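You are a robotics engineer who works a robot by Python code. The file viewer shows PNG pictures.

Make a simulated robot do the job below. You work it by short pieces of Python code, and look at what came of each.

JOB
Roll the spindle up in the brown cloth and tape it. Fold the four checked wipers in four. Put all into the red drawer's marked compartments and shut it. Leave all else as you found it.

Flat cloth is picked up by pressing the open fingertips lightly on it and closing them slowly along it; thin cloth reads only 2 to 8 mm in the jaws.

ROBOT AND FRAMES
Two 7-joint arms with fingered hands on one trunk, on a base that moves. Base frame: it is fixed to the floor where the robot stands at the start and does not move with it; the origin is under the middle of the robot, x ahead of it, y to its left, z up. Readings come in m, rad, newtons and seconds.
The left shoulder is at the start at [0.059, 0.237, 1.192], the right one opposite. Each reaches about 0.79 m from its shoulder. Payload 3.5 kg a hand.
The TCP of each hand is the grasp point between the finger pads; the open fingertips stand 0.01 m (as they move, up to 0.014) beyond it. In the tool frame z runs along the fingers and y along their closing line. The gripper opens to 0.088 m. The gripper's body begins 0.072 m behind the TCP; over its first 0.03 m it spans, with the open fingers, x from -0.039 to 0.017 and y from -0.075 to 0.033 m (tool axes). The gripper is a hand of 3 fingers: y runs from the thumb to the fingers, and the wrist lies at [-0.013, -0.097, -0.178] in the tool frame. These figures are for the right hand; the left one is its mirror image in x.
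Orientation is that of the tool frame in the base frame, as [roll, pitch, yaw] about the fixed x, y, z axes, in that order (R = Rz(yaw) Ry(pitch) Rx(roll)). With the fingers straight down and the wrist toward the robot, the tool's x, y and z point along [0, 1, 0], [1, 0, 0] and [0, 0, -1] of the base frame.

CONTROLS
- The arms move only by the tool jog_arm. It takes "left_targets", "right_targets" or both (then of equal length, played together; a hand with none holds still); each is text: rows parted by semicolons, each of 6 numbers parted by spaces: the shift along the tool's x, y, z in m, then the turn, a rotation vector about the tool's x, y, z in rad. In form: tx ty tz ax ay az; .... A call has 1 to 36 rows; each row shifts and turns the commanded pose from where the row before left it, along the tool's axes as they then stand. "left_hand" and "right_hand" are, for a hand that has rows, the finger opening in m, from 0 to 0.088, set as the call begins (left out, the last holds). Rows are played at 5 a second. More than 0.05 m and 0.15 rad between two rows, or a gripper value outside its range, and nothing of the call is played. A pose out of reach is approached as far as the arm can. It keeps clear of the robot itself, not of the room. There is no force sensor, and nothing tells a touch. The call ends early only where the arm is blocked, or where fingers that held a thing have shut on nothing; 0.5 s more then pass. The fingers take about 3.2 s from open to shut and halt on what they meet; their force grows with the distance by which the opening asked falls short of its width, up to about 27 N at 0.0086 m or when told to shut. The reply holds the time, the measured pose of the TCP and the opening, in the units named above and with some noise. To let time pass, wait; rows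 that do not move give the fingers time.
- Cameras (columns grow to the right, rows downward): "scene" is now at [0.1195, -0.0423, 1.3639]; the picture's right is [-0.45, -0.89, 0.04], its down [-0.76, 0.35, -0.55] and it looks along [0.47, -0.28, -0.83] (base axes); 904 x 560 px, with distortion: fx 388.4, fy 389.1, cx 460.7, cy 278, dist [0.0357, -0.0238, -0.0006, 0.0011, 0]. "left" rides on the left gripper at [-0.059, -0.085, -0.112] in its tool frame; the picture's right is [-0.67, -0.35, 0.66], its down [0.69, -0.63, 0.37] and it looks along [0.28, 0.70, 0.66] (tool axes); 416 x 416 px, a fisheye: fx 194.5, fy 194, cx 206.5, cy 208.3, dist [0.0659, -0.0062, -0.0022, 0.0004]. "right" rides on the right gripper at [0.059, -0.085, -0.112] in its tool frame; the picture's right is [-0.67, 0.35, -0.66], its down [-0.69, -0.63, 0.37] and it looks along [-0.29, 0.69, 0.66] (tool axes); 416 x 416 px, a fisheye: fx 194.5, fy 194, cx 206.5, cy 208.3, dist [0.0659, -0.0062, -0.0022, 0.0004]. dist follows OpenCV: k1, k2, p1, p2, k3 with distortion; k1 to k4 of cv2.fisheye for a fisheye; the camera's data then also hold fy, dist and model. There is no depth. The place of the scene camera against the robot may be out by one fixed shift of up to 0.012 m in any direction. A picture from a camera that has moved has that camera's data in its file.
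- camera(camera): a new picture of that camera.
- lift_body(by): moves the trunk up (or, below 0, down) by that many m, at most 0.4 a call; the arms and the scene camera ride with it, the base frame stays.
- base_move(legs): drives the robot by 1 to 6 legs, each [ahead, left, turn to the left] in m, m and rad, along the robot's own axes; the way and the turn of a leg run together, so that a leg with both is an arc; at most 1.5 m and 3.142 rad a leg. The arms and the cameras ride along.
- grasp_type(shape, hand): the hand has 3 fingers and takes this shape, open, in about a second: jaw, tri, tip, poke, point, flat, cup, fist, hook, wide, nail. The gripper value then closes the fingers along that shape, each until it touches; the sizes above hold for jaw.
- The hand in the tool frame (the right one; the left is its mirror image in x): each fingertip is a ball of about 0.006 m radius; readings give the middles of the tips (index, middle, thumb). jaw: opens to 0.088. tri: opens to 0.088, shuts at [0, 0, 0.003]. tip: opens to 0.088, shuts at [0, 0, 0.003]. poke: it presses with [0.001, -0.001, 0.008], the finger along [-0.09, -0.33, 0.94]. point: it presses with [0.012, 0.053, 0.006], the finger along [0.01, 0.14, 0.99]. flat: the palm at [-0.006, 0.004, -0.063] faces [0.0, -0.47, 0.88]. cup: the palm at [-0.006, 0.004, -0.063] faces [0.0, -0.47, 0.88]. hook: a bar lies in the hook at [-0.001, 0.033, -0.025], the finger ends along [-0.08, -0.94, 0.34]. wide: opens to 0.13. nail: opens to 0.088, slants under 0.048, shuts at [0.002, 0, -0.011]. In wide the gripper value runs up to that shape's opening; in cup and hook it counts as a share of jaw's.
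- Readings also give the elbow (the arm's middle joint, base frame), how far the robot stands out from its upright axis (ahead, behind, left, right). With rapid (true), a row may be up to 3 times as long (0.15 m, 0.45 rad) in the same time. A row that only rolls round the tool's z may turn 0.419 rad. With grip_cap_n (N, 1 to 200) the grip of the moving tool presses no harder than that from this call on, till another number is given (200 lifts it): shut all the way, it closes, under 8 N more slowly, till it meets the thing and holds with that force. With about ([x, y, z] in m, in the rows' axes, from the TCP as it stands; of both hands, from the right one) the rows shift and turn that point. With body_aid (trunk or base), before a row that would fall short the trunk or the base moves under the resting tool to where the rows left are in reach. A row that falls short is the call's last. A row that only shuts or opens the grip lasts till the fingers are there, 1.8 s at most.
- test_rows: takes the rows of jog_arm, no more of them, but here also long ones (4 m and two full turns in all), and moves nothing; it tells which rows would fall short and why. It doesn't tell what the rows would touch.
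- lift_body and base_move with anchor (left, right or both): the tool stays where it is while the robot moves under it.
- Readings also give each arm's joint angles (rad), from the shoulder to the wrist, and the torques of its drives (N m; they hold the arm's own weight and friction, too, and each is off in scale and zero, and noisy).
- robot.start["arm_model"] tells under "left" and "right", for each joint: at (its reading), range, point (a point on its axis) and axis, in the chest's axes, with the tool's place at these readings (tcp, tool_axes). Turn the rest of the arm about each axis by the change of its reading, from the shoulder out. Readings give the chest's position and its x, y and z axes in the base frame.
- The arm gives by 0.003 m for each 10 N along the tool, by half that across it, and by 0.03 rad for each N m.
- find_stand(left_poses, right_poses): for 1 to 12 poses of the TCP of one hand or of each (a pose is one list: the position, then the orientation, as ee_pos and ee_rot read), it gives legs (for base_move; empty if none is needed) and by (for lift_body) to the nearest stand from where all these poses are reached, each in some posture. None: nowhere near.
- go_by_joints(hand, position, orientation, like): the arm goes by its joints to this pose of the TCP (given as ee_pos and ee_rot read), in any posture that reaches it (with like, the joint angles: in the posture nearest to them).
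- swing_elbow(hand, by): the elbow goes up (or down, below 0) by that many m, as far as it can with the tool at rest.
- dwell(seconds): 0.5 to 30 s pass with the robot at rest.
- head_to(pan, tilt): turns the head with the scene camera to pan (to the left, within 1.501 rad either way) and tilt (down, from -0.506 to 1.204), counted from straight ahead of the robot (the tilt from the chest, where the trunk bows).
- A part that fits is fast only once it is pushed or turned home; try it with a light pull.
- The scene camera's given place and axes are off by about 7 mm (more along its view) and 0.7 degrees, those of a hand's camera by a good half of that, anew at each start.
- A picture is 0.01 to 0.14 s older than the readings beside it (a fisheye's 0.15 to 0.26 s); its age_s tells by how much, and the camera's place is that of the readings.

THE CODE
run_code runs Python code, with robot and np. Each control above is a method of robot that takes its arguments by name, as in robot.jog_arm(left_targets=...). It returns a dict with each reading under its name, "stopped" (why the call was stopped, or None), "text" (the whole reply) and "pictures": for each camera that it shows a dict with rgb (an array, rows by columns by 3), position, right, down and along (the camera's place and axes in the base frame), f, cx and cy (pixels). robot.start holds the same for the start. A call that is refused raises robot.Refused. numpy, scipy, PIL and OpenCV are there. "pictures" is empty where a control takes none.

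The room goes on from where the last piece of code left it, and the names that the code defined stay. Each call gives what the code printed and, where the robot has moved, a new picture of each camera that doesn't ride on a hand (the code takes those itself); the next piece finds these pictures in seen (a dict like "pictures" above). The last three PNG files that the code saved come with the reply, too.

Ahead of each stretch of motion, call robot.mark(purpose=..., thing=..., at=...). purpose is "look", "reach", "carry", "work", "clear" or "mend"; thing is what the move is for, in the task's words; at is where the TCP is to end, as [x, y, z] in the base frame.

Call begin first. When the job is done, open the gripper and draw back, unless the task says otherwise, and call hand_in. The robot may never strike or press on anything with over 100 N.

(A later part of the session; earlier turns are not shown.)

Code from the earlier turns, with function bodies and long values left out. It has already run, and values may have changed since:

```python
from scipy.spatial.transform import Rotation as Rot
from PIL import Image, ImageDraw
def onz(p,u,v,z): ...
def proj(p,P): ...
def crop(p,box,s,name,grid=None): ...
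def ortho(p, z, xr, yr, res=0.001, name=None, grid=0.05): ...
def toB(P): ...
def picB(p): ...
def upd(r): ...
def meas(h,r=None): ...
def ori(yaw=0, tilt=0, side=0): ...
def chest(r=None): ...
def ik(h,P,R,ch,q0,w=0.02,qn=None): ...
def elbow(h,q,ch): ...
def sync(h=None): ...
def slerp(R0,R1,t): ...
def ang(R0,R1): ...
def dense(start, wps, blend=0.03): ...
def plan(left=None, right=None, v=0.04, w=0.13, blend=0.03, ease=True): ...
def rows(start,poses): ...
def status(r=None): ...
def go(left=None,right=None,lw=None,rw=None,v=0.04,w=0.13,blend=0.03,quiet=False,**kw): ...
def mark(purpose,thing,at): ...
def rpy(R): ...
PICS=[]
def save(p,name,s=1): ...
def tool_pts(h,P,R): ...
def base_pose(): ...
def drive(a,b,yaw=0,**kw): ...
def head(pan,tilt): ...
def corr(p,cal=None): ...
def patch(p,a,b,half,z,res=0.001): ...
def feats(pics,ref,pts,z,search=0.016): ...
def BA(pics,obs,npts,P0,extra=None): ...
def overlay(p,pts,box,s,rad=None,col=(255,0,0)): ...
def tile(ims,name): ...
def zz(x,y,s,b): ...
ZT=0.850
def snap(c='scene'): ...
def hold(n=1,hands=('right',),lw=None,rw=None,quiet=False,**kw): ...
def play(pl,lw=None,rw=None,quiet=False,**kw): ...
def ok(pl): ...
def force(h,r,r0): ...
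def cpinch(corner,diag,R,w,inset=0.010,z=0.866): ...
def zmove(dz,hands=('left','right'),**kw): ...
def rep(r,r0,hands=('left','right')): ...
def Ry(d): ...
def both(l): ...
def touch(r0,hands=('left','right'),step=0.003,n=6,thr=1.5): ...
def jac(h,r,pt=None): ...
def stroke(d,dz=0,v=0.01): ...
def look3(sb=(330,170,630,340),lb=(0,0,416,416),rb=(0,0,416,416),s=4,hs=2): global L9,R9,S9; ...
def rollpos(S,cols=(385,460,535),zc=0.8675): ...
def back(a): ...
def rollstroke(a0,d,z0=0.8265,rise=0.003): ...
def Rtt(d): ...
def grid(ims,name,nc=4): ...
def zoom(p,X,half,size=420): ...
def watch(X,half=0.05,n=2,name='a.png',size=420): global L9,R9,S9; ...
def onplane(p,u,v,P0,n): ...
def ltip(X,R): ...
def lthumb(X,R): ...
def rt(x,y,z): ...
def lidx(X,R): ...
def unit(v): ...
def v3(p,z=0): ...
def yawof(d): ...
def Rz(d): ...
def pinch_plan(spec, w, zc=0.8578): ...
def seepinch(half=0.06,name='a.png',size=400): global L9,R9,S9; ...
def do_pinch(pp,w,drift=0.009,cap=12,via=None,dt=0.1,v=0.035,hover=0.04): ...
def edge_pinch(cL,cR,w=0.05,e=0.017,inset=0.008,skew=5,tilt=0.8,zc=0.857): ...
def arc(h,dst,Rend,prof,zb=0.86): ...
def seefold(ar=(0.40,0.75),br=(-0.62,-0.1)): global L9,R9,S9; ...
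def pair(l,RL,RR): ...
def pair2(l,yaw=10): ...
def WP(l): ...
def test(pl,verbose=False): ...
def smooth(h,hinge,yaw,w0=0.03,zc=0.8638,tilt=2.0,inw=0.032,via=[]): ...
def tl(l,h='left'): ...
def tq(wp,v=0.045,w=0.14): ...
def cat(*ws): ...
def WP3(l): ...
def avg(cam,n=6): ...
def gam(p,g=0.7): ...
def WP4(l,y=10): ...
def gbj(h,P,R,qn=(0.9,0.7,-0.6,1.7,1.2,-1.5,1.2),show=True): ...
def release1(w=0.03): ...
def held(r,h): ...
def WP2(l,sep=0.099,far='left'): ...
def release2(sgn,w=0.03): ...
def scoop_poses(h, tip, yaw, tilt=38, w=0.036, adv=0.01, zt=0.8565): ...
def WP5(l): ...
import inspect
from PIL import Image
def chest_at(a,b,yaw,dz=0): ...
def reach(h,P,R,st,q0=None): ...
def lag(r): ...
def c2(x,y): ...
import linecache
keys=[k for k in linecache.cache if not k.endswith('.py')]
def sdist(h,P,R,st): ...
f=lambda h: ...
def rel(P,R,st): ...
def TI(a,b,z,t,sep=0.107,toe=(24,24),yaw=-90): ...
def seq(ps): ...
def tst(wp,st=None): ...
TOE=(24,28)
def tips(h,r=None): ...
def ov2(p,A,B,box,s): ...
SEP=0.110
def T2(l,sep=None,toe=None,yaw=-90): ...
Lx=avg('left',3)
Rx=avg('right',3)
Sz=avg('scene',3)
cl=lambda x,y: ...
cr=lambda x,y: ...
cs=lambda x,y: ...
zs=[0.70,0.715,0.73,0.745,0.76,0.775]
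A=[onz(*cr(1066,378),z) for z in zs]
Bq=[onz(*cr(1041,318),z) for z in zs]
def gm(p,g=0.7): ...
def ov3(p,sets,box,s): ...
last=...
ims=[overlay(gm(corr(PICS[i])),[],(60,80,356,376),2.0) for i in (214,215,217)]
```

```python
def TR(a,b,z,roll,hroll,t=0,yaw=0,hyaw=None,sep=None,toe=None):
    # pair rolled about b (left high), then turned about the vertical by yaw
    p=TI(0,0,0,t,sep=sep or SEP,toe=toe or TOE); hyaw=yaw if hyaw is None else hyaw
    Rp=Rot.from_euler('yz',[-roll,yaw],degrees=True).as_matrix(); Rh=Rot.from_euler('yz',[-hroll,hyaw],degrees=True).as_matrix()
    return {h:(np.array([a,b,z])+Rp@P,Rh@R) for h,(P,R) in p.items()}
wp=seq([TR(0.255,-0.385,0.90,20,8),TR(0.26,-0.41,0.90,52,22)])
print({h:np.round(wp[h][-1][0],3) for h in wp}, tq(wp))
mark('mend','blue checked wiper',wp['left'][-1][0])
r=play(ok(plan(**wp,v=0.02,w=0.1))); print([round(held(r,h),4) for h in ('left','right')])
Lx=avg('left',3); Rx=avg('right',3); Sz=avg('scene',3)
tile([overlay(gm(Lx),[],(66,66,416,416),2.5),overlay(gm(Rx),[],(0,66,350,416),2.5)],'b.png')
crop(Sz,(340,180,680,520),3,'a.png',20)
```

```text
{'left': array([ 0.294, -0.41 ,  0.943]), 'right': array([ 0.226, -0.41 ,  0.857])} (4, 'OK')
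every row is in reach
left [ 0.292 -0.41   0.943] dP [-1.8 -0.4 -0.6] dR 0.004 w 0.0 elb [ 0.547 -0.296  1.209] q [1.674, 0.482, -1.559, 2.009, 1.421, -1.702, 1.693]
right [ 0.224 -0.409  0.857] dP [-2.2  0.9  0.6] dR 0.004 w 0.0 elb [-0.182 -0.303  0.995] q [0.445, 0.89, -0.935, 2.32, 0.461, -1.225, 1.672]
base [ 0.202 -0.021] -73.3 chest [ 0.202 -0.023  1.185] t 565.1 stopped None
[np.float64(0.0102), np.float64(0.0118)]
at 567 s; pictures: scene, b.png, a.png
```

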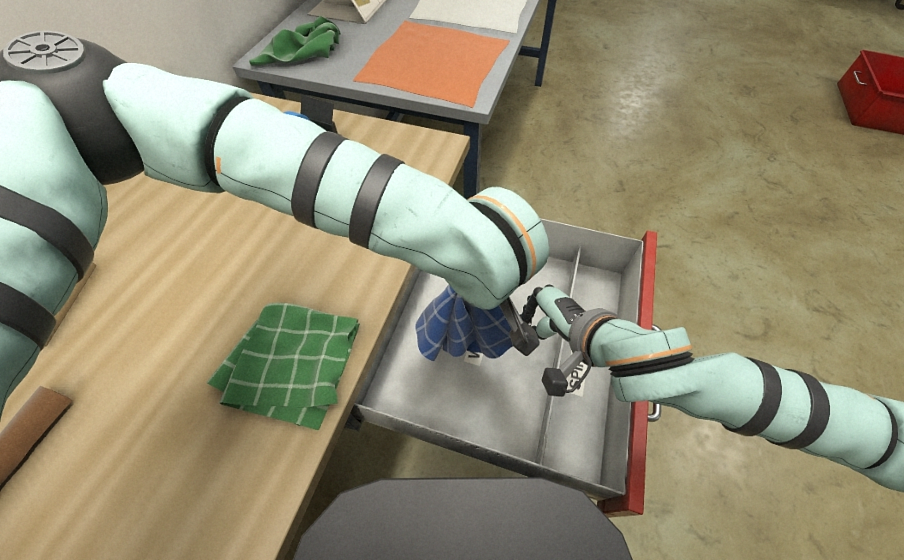

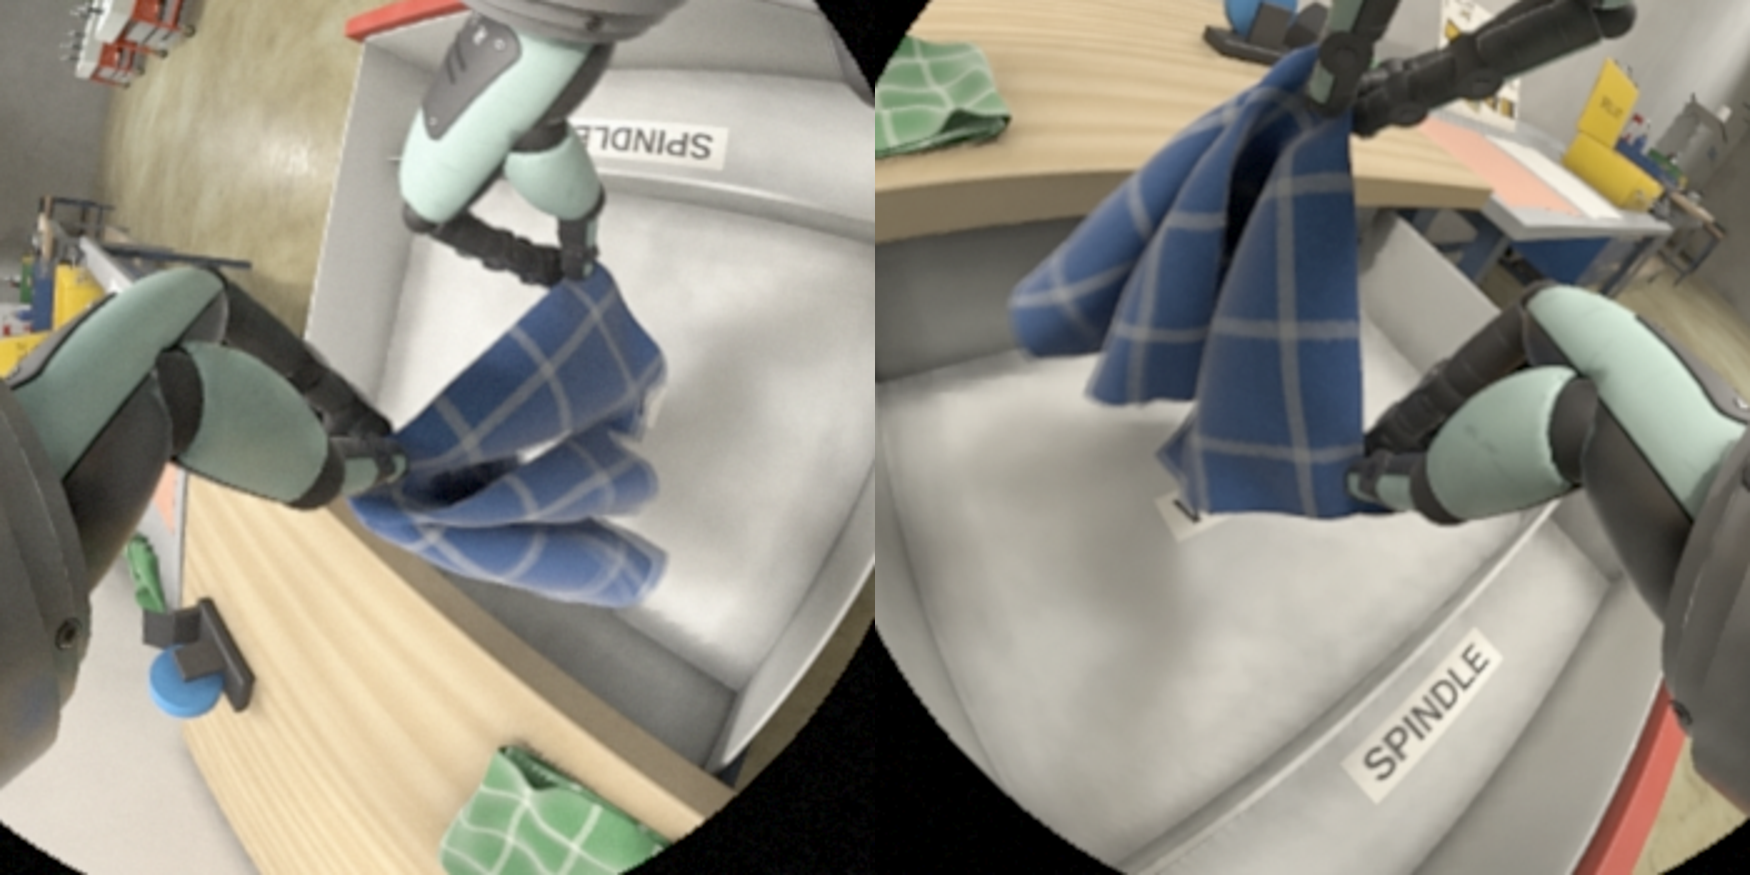

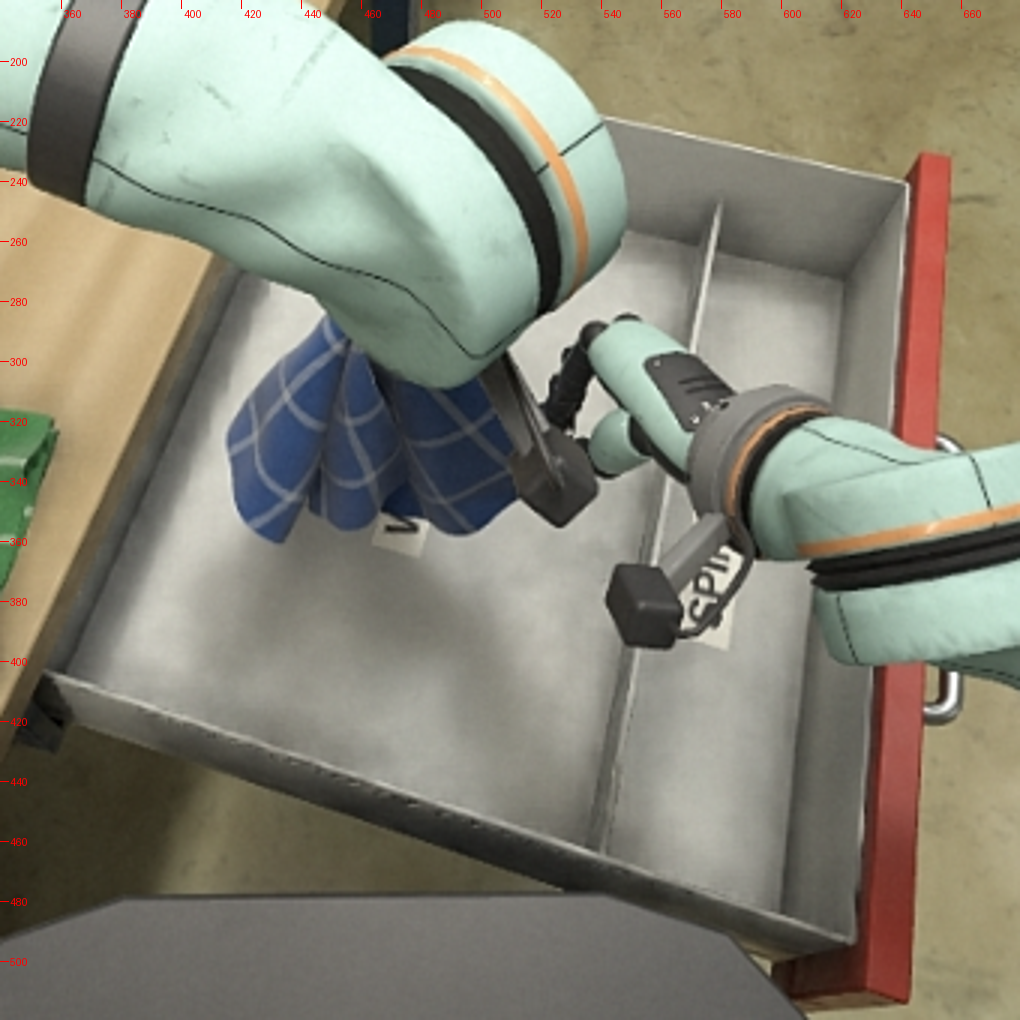

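```python
wp=seq([TR(0.255,-0.39,0.905,20,8),TR(0.252,-0.372,0.897,-4,0)])
mark('mend','blue checked wiper',wp['left'][-1][0])
r=play(ok(plan(**wp,v=0.016,w=0.08))); print([round(held(r,h),4) for h in ('left','right')])
Lx=avg('left',3); Rx=avg('right',3); Sz=avg('scene',3)
tile([overlay(gm(Lx),[],(66,66,416,416),2.5),overlay(gm(Rx),[],(0,66,350,416),2.5)],'b.png')
crop(Sz,(380,260,580,460),5,'a.png',20)
```

```text
every row is in reach
left [ 0.305 -0.373  0.893] dP [-1.8 -0.9 -0.3] dR 0.002 w 0.0 elb [ 0.633 -0.241  1.134] q [1.344, 0.726, -1.517, 2.211, 0.967, -1.337, 1.656]
right [ 0.196 -0.373  0.9  ] dP [-1.6 -0.6 -0.4] dR 0.006 w 0.0 elb [-0.132 -0.347  0.999] q [0.648, 0.784, -0.958, 2.519, 1.054, -2.136, 1.944]
base [ 0.202 -0.021] -73.3 chest [ 0.203 -0.023  1.184] t 568.6 stopped None
[np.float64(0.0102), np.float64(0.0118)]
at 569 s; pictures: scene, b.png, a.png
```

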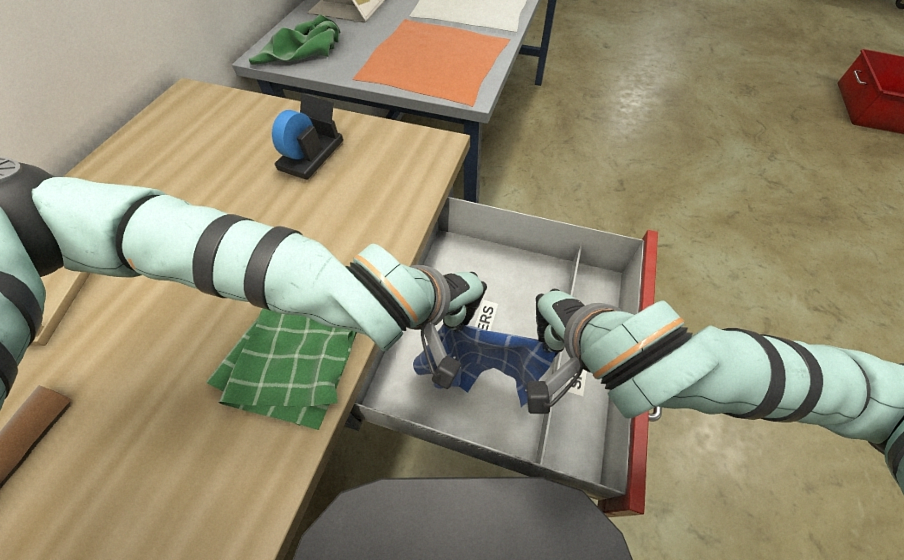

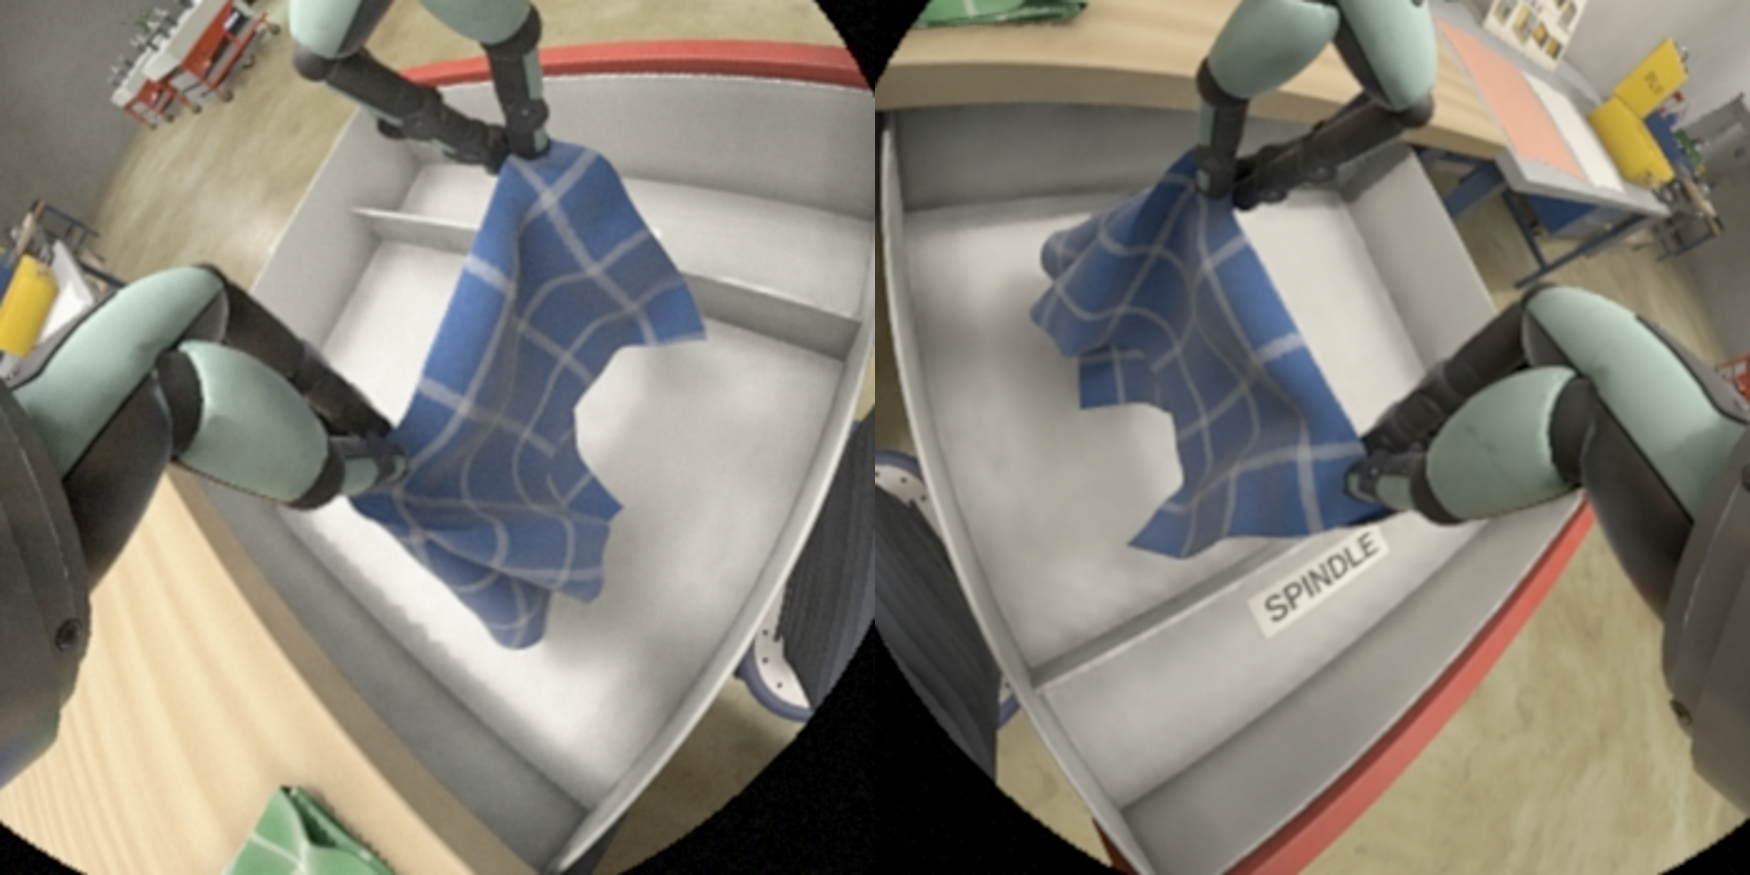

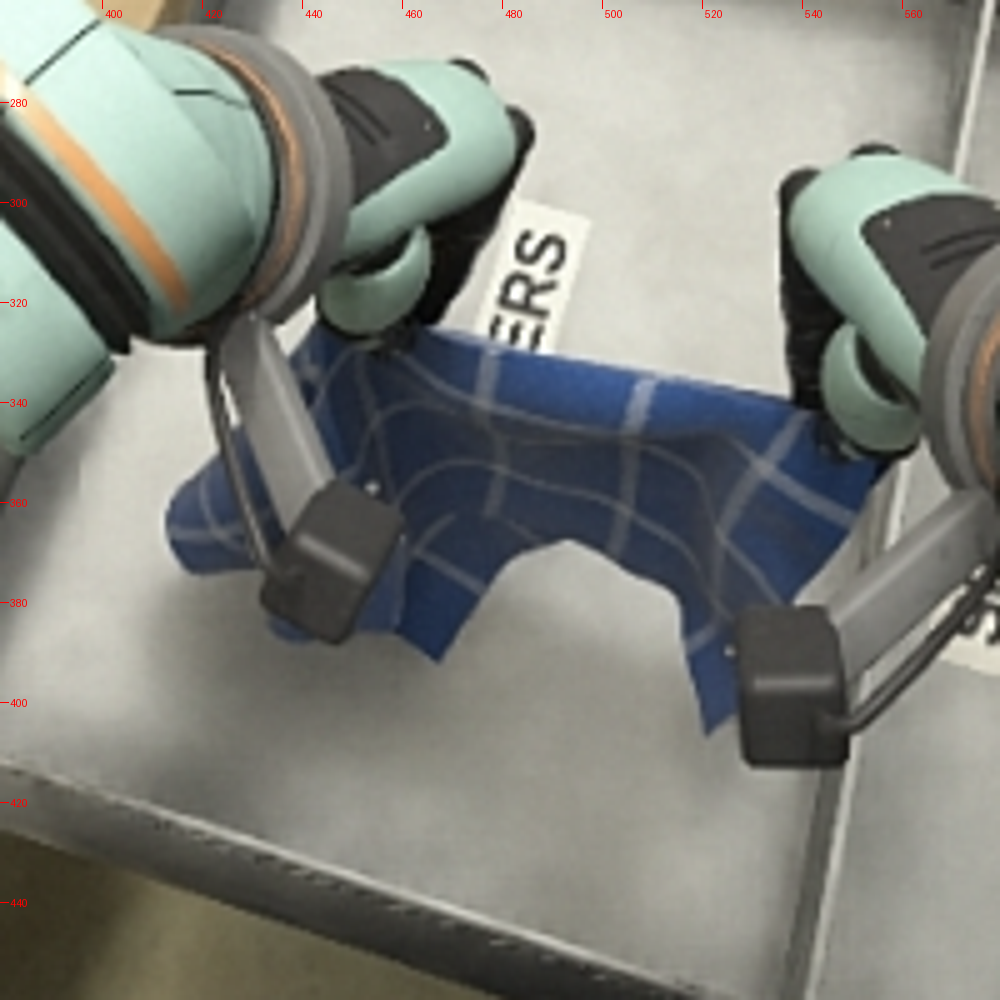

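```python
ZF=0.703
lay=[(0.247,-0.372,0.85,0),(0.246,-0.39,0.83,0),(0.245,-0.445,0.816,0),(0.245,-0.49,0.797,1),(0.245,-0.53,0.77,2),(0.245,-0.562,0.742,3),(0.245,-0.582,0.720,3)]
mark('carry','blue checked wiper',[0.19,-0.582,0.72])
r=play(ok(plan(**T2(lay),v=0.022,blend=0.02))); print([round(held(r,h),4) for h in ('left','right')])
def seeD():
    global Lx,Rx,Sz
    Lx=avg('left',3); Rx=avg('right',3); Sz=avg('scene',3)
    tile([overlay(gm(Lx,.85),[],(86,66,416,416),2.6),overlay(gm(Rx,.85),[],(0,66,330,416),2.6)],'b.png')
    ortho(Sz,ZF+0.006,(0.04,0.46),(-0.68,-0.22),0.00045,'c.png',0.02)
seeD()
```

```text
every row is in reach
left [ 0.298 -0.584  0.721] dP [-1.9 -1.6  0.8] dR 0.005 w 0.0 elb [ 0.465 -0.276  1.052] q [1.264, 0.091, -1.702, 0.696, 1.183, -0.403, 0.672]
right [ 0.188 -0.583  0.72 ] dP [-2.1 -0.7  0.3] dR 0.002 w 0.0 elb [-0.104 -0.364  1.004] q [0.749, 0.717, -1.103, 1.463, 0.565, -0.916, 1.255]
base [ 0.202 -0.021] -73.3 chest [ 0.202 -0.024  1.185] t 572.8 stopped None
[np.float64(0.0102), np.float64(0.0118)]
at 573 s; pictures: scene, b.png, c.png
```

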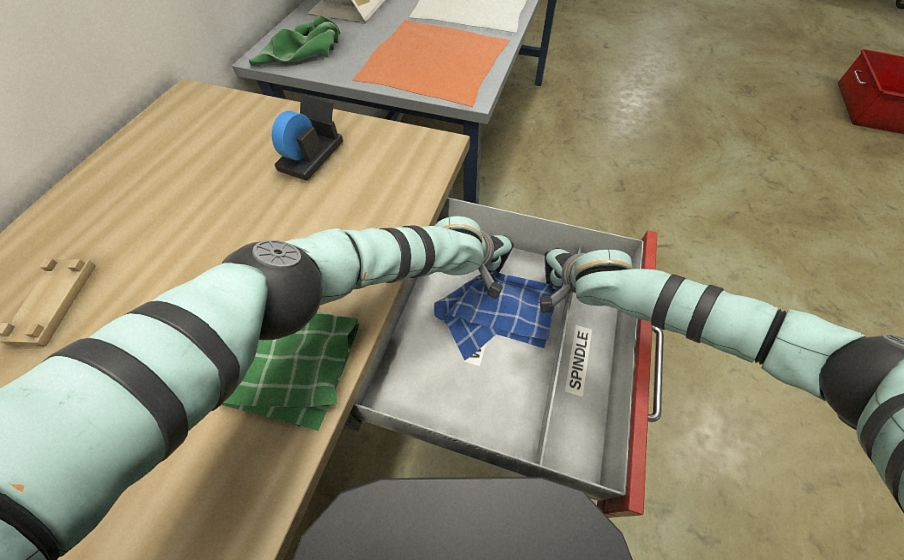

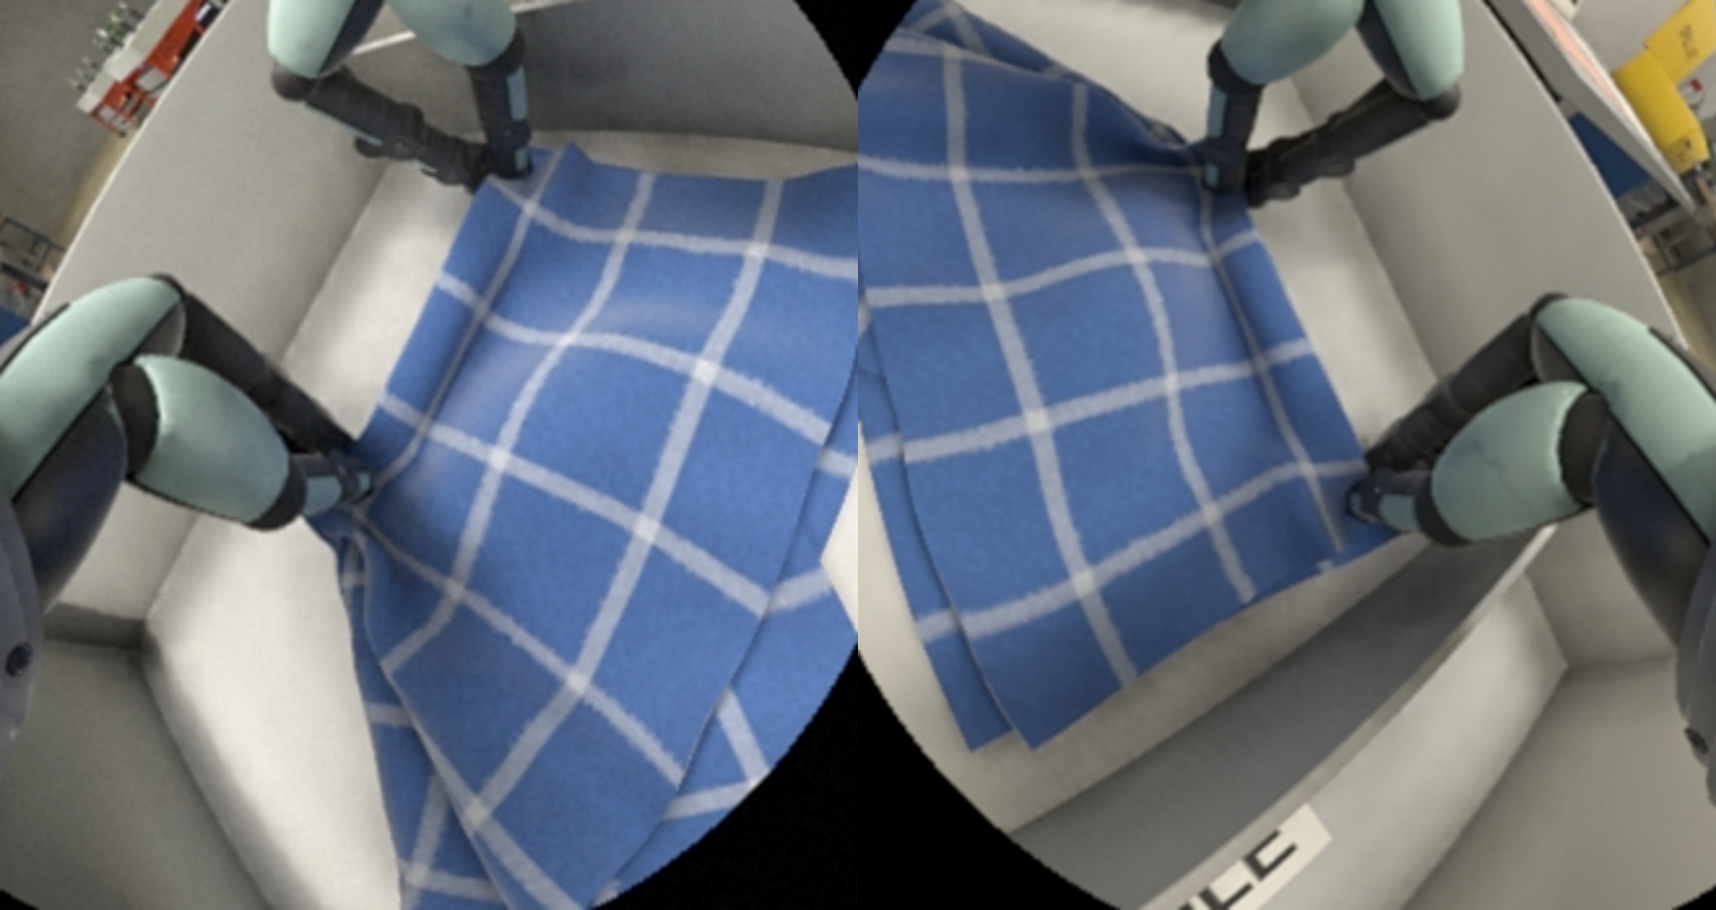

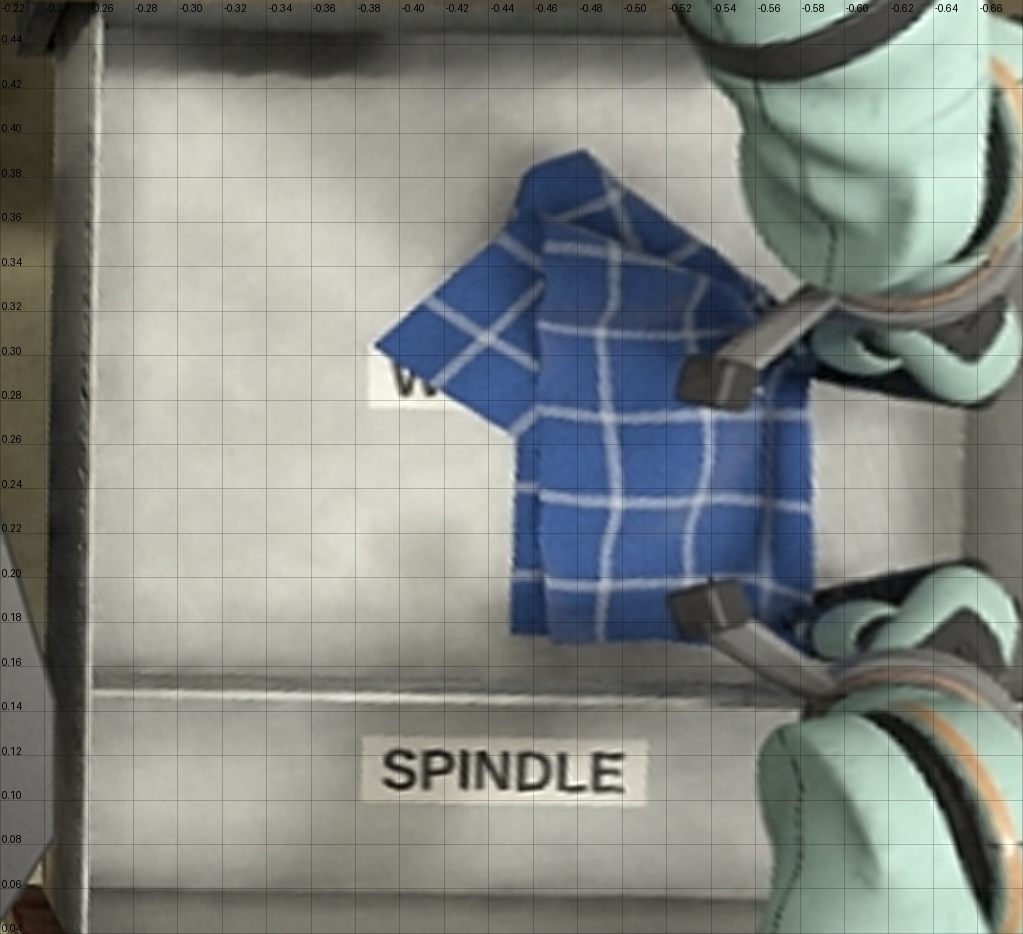

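```python
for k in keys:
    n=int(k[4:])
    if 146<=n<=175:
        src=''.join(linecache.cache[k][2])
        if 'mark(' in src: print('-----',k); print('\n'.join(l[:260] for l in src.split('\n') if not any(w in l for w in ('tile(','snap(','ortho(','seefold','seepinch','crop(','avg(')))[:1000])
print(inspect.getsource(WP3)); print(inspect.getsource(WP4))
last=None
for i,p in enumerate(PICS):
    if p['cam']=='scene':
        t=p['state']['time_s']
        if t!=last and 328<t<515: print(i,t,np.round(toB(p['state']['right_ee_pos']),2),end=' | ')
        last=t
```

```text
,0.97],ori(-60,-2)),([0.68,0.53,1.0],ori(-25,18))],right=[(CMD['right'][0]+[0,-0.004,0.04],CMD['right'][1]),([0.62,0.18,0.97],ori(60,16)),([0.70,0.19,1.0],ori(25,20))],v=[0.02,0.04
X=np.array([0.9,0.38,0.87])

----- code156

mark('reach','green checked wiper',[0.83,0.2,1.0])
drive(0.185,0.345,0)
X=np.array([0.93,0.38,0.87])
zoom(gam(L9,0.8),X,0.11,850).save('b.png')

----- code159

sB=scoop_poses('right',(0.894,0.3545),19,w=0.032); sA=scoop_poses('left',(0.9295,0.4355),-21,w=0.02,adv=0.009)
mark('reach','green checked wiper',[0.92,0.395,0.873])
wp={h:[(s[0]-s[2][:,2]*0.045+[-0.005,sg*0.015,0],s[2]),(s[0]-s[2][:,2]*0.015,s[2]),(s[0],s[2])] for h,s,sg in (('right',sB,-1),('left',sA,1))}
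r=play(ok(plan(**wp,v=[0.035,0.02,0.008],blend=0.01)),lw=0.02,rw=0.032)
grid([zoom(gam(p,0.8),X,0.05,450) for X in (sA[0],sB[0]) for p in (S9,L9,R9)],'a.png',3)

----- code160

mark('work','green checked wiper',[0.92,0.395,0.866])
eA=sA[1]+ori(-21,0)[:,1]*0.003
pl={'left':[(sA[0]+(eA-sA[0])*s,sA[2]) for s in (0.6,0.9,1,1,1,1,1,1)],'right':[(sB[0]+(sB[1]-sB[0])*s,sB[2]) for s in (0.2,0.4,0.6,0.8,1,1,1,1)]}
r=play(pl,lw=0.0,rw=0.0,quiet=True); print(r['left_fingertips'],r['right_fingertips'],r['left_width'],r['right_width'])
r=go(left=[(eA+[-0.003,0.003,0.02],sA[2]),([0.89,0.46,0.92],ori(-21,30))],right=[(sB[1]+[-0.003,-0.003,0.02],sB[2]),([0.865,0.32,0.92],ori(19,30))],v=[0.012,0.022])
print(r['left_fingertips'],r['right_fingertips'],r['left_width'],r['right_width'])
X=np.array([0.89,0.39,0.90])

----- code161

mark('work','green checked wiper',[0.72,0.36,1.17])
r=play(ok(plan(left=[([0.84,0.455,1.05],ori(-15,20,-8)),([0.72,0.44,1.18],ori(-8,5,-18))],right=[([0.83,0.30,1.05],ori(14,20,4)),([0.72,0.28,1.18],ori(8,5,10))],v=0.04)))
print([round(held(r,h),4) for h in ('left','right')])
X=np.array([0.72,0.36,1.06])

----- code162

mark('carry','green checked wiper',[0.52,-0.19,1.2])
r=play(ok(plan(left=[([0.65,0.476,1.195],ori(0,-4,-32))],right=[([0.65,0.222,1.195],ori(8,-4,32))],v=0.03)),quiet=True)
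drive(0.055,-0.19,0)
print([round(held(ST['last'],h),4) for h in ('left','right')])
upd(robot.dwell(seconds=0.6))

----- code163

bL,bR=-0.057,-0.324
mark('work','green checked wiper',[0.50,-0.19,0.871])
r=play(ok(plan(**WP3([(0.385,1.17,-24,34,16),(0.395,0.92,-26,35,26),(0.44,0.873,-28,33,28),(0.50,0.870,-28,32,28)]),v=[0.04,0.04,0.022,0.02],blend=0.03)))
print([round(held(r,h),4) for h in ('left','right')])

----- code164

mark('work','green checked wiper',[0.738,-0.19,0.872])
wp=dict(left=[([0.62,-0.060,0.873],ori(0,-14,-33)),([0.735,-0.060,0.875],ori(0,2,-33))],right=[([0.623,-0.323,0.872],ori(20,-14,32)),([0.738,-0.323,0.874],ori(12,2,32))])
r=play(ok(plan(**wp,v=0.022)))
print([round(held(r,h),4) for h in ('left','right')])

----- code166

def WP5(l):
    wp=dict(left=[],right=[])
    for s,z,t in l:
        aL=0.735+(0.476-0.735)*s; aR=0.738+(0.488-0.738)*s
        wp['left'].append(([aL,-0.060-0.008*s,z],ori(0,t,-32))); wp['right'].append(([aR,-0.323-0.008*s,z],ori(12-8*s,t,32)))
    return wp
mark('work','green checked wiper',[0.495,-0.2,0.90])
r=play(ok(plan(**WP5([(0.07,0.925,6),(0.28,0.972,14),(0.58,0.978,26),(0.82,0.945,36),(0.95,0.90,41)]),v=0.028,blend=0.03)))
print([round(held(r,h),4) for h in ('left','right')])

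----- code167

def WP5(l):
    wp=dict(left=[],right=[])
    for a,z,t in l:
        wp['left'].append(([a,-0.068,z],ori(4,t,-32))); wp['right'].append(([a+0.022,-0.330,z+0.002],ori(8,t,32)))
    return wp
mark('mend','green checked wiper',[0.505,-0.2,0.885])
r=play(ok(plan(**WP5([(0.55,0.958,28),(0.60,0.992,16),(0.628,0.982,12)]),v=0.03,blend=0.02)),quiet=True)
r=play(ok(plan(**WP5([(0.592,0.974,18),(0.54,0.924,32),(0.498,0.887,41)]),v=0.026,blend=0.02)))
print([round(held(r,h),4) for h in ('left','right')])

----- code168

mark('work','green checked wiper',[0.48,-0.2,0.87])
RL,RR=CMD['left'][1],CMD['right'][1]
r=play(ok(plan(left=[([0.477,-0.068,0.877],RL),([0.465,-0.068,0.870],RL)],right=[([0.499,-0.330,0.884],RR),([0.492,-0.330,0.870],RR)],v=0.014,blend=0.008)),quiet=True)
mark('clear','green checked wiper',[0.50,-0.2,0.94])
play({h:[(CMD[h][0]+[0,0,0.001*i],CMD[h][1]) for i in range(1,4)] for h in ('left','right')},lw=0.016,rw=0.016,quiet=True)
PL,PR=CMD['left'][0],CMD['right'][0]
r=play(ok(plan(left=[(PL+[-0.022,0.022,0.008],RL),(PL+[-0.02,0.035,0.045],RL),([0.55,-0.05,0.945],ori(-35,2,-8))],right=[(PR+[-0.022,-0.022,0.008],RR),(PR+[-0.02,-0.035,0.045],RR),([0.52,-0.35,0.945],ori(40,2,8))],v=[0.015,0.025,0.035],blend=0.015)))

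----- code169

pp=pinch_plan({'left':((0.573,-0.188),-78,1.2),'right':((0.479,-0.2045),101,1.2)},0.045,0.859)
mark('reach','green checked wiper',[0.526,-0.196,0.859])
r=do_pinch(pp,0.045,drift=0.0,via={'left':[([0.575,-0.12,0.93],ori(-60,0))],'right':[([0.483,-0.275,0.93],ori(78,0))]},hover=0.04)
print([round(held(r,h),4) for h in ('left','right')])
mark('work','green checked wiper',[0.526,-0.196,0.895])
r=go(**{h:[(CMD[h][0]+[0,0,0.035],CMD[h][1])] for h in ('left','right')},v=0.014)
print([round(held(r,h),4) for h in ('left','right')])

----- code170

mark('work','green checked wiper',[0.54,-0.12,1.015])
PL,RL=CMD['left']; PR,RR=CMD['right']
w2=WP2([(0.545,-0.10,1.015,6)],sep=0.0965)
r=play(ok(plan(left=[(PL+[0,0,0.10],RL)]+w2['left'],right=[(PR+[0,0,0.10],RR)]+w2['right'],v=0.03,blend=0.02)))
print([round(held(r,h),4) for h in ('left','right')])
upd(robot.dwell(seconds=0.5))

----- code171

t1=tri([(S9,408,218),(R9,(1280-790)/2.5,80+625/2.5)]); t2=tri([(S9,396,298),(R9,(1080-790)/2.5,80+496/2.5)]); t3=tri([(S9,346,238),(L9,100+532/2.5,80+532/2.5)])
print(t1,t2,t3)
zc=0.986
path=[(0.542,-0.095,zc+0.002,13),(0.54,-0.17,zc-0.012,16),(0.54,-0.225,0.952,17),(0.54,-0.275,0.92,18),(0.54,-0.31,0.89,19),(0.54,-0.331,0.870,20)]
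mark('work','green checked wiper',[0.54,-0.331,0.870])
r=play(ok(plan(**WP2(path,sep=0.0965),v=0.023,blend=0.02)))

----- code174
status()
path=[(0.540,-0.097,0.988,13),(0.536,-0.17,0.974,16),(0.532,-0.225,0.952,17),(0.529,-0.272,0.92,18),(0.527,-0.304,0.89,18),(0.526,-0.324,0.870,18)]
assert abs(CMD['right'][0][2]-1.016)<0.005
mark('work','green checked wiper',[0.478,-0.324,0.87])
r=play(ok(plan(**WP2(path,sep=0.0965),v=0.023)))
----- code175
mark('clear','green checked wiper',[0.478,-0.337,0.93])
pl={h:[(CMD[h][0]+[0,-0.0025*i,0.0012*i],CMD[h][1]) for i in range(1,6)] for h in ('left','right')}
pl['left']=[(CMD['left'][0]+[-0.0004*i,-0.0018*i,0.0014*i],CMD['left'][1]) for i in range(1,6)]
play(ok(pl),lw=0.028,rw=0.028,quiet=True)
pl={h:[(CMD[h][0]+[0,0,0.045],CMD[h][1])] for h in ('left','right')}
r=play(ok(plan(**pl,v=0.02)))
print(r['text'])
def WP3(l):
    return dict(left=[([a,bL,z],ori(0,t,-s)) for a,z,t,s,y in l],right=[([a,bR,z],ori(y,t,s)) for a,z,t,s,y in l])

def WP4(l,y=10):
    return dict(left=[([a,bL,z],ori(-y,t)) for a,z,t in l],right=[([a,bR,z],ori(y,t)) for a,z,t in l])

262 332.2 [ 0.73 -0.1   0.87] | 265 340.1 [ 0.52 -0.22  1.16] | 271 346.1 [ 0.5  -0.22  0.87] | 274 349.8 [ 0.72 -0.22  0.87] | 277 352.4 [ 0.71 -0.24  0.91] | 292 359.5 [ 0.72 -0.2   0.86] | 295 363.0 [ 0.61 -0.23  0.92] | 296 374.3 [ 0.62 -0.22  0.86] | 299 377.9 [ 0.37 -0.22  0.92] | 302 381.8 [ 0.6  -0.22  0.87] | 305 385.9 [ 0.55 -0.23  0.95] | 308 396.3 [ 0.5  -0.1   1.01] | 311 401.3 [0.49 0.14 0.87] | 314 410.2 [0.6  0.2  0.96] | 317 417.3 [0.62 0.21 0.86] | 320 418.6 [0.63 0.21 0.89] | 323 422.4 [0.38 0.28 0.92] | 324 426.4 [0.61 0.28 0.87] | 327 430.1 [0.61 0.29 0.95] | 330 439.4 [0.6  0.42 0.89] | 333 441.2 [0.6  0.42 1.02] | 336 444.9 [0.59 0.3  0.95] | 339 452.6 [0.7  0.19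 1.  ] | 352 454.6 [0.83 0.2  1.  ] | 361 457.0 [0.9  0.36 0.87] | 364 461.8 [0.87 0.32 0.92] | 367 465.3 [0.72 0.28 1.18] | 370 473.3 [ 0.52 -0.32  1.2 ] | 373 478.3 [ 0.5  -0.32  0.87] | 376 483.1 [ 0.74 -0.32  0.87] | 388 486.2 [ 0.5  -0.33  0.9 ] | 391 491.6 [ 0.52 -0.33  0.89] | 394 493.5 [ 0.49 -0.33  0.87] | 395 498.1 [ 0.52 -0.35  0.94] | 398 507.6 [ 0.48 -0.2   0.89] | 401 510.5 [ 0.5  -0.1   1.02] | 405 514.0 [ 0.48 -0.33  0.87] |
at 573 s; pictures: none, as the robot has not moved
```

```python
ims=[]
for i,br in [(305,(-0.30,0.10)),(327,(0.21,0.61)),(395,(-0.40,0.0))]:
    ortho(corr(PICS[i]),ZT+.003,(0.41,0.69),br,0.00069,'t.png',0.02); ims.append(Image.open('t.png').copy())
tile(ims,'a.png')
grid([overlay(gm(corr(PICS[i]),.8),[],(40,90,376,376),1.75) for i in (309,334,402,310,335,403)],'b.png',3)
grid([overlay(gm(corr(PICS[i]),.8),[],(60,100,356,356),2.0) for i in (306,328,396,307,329,397)],'c.png',3)
```

```text
at 573 s; pictures: a.png, b.png, c.png
```

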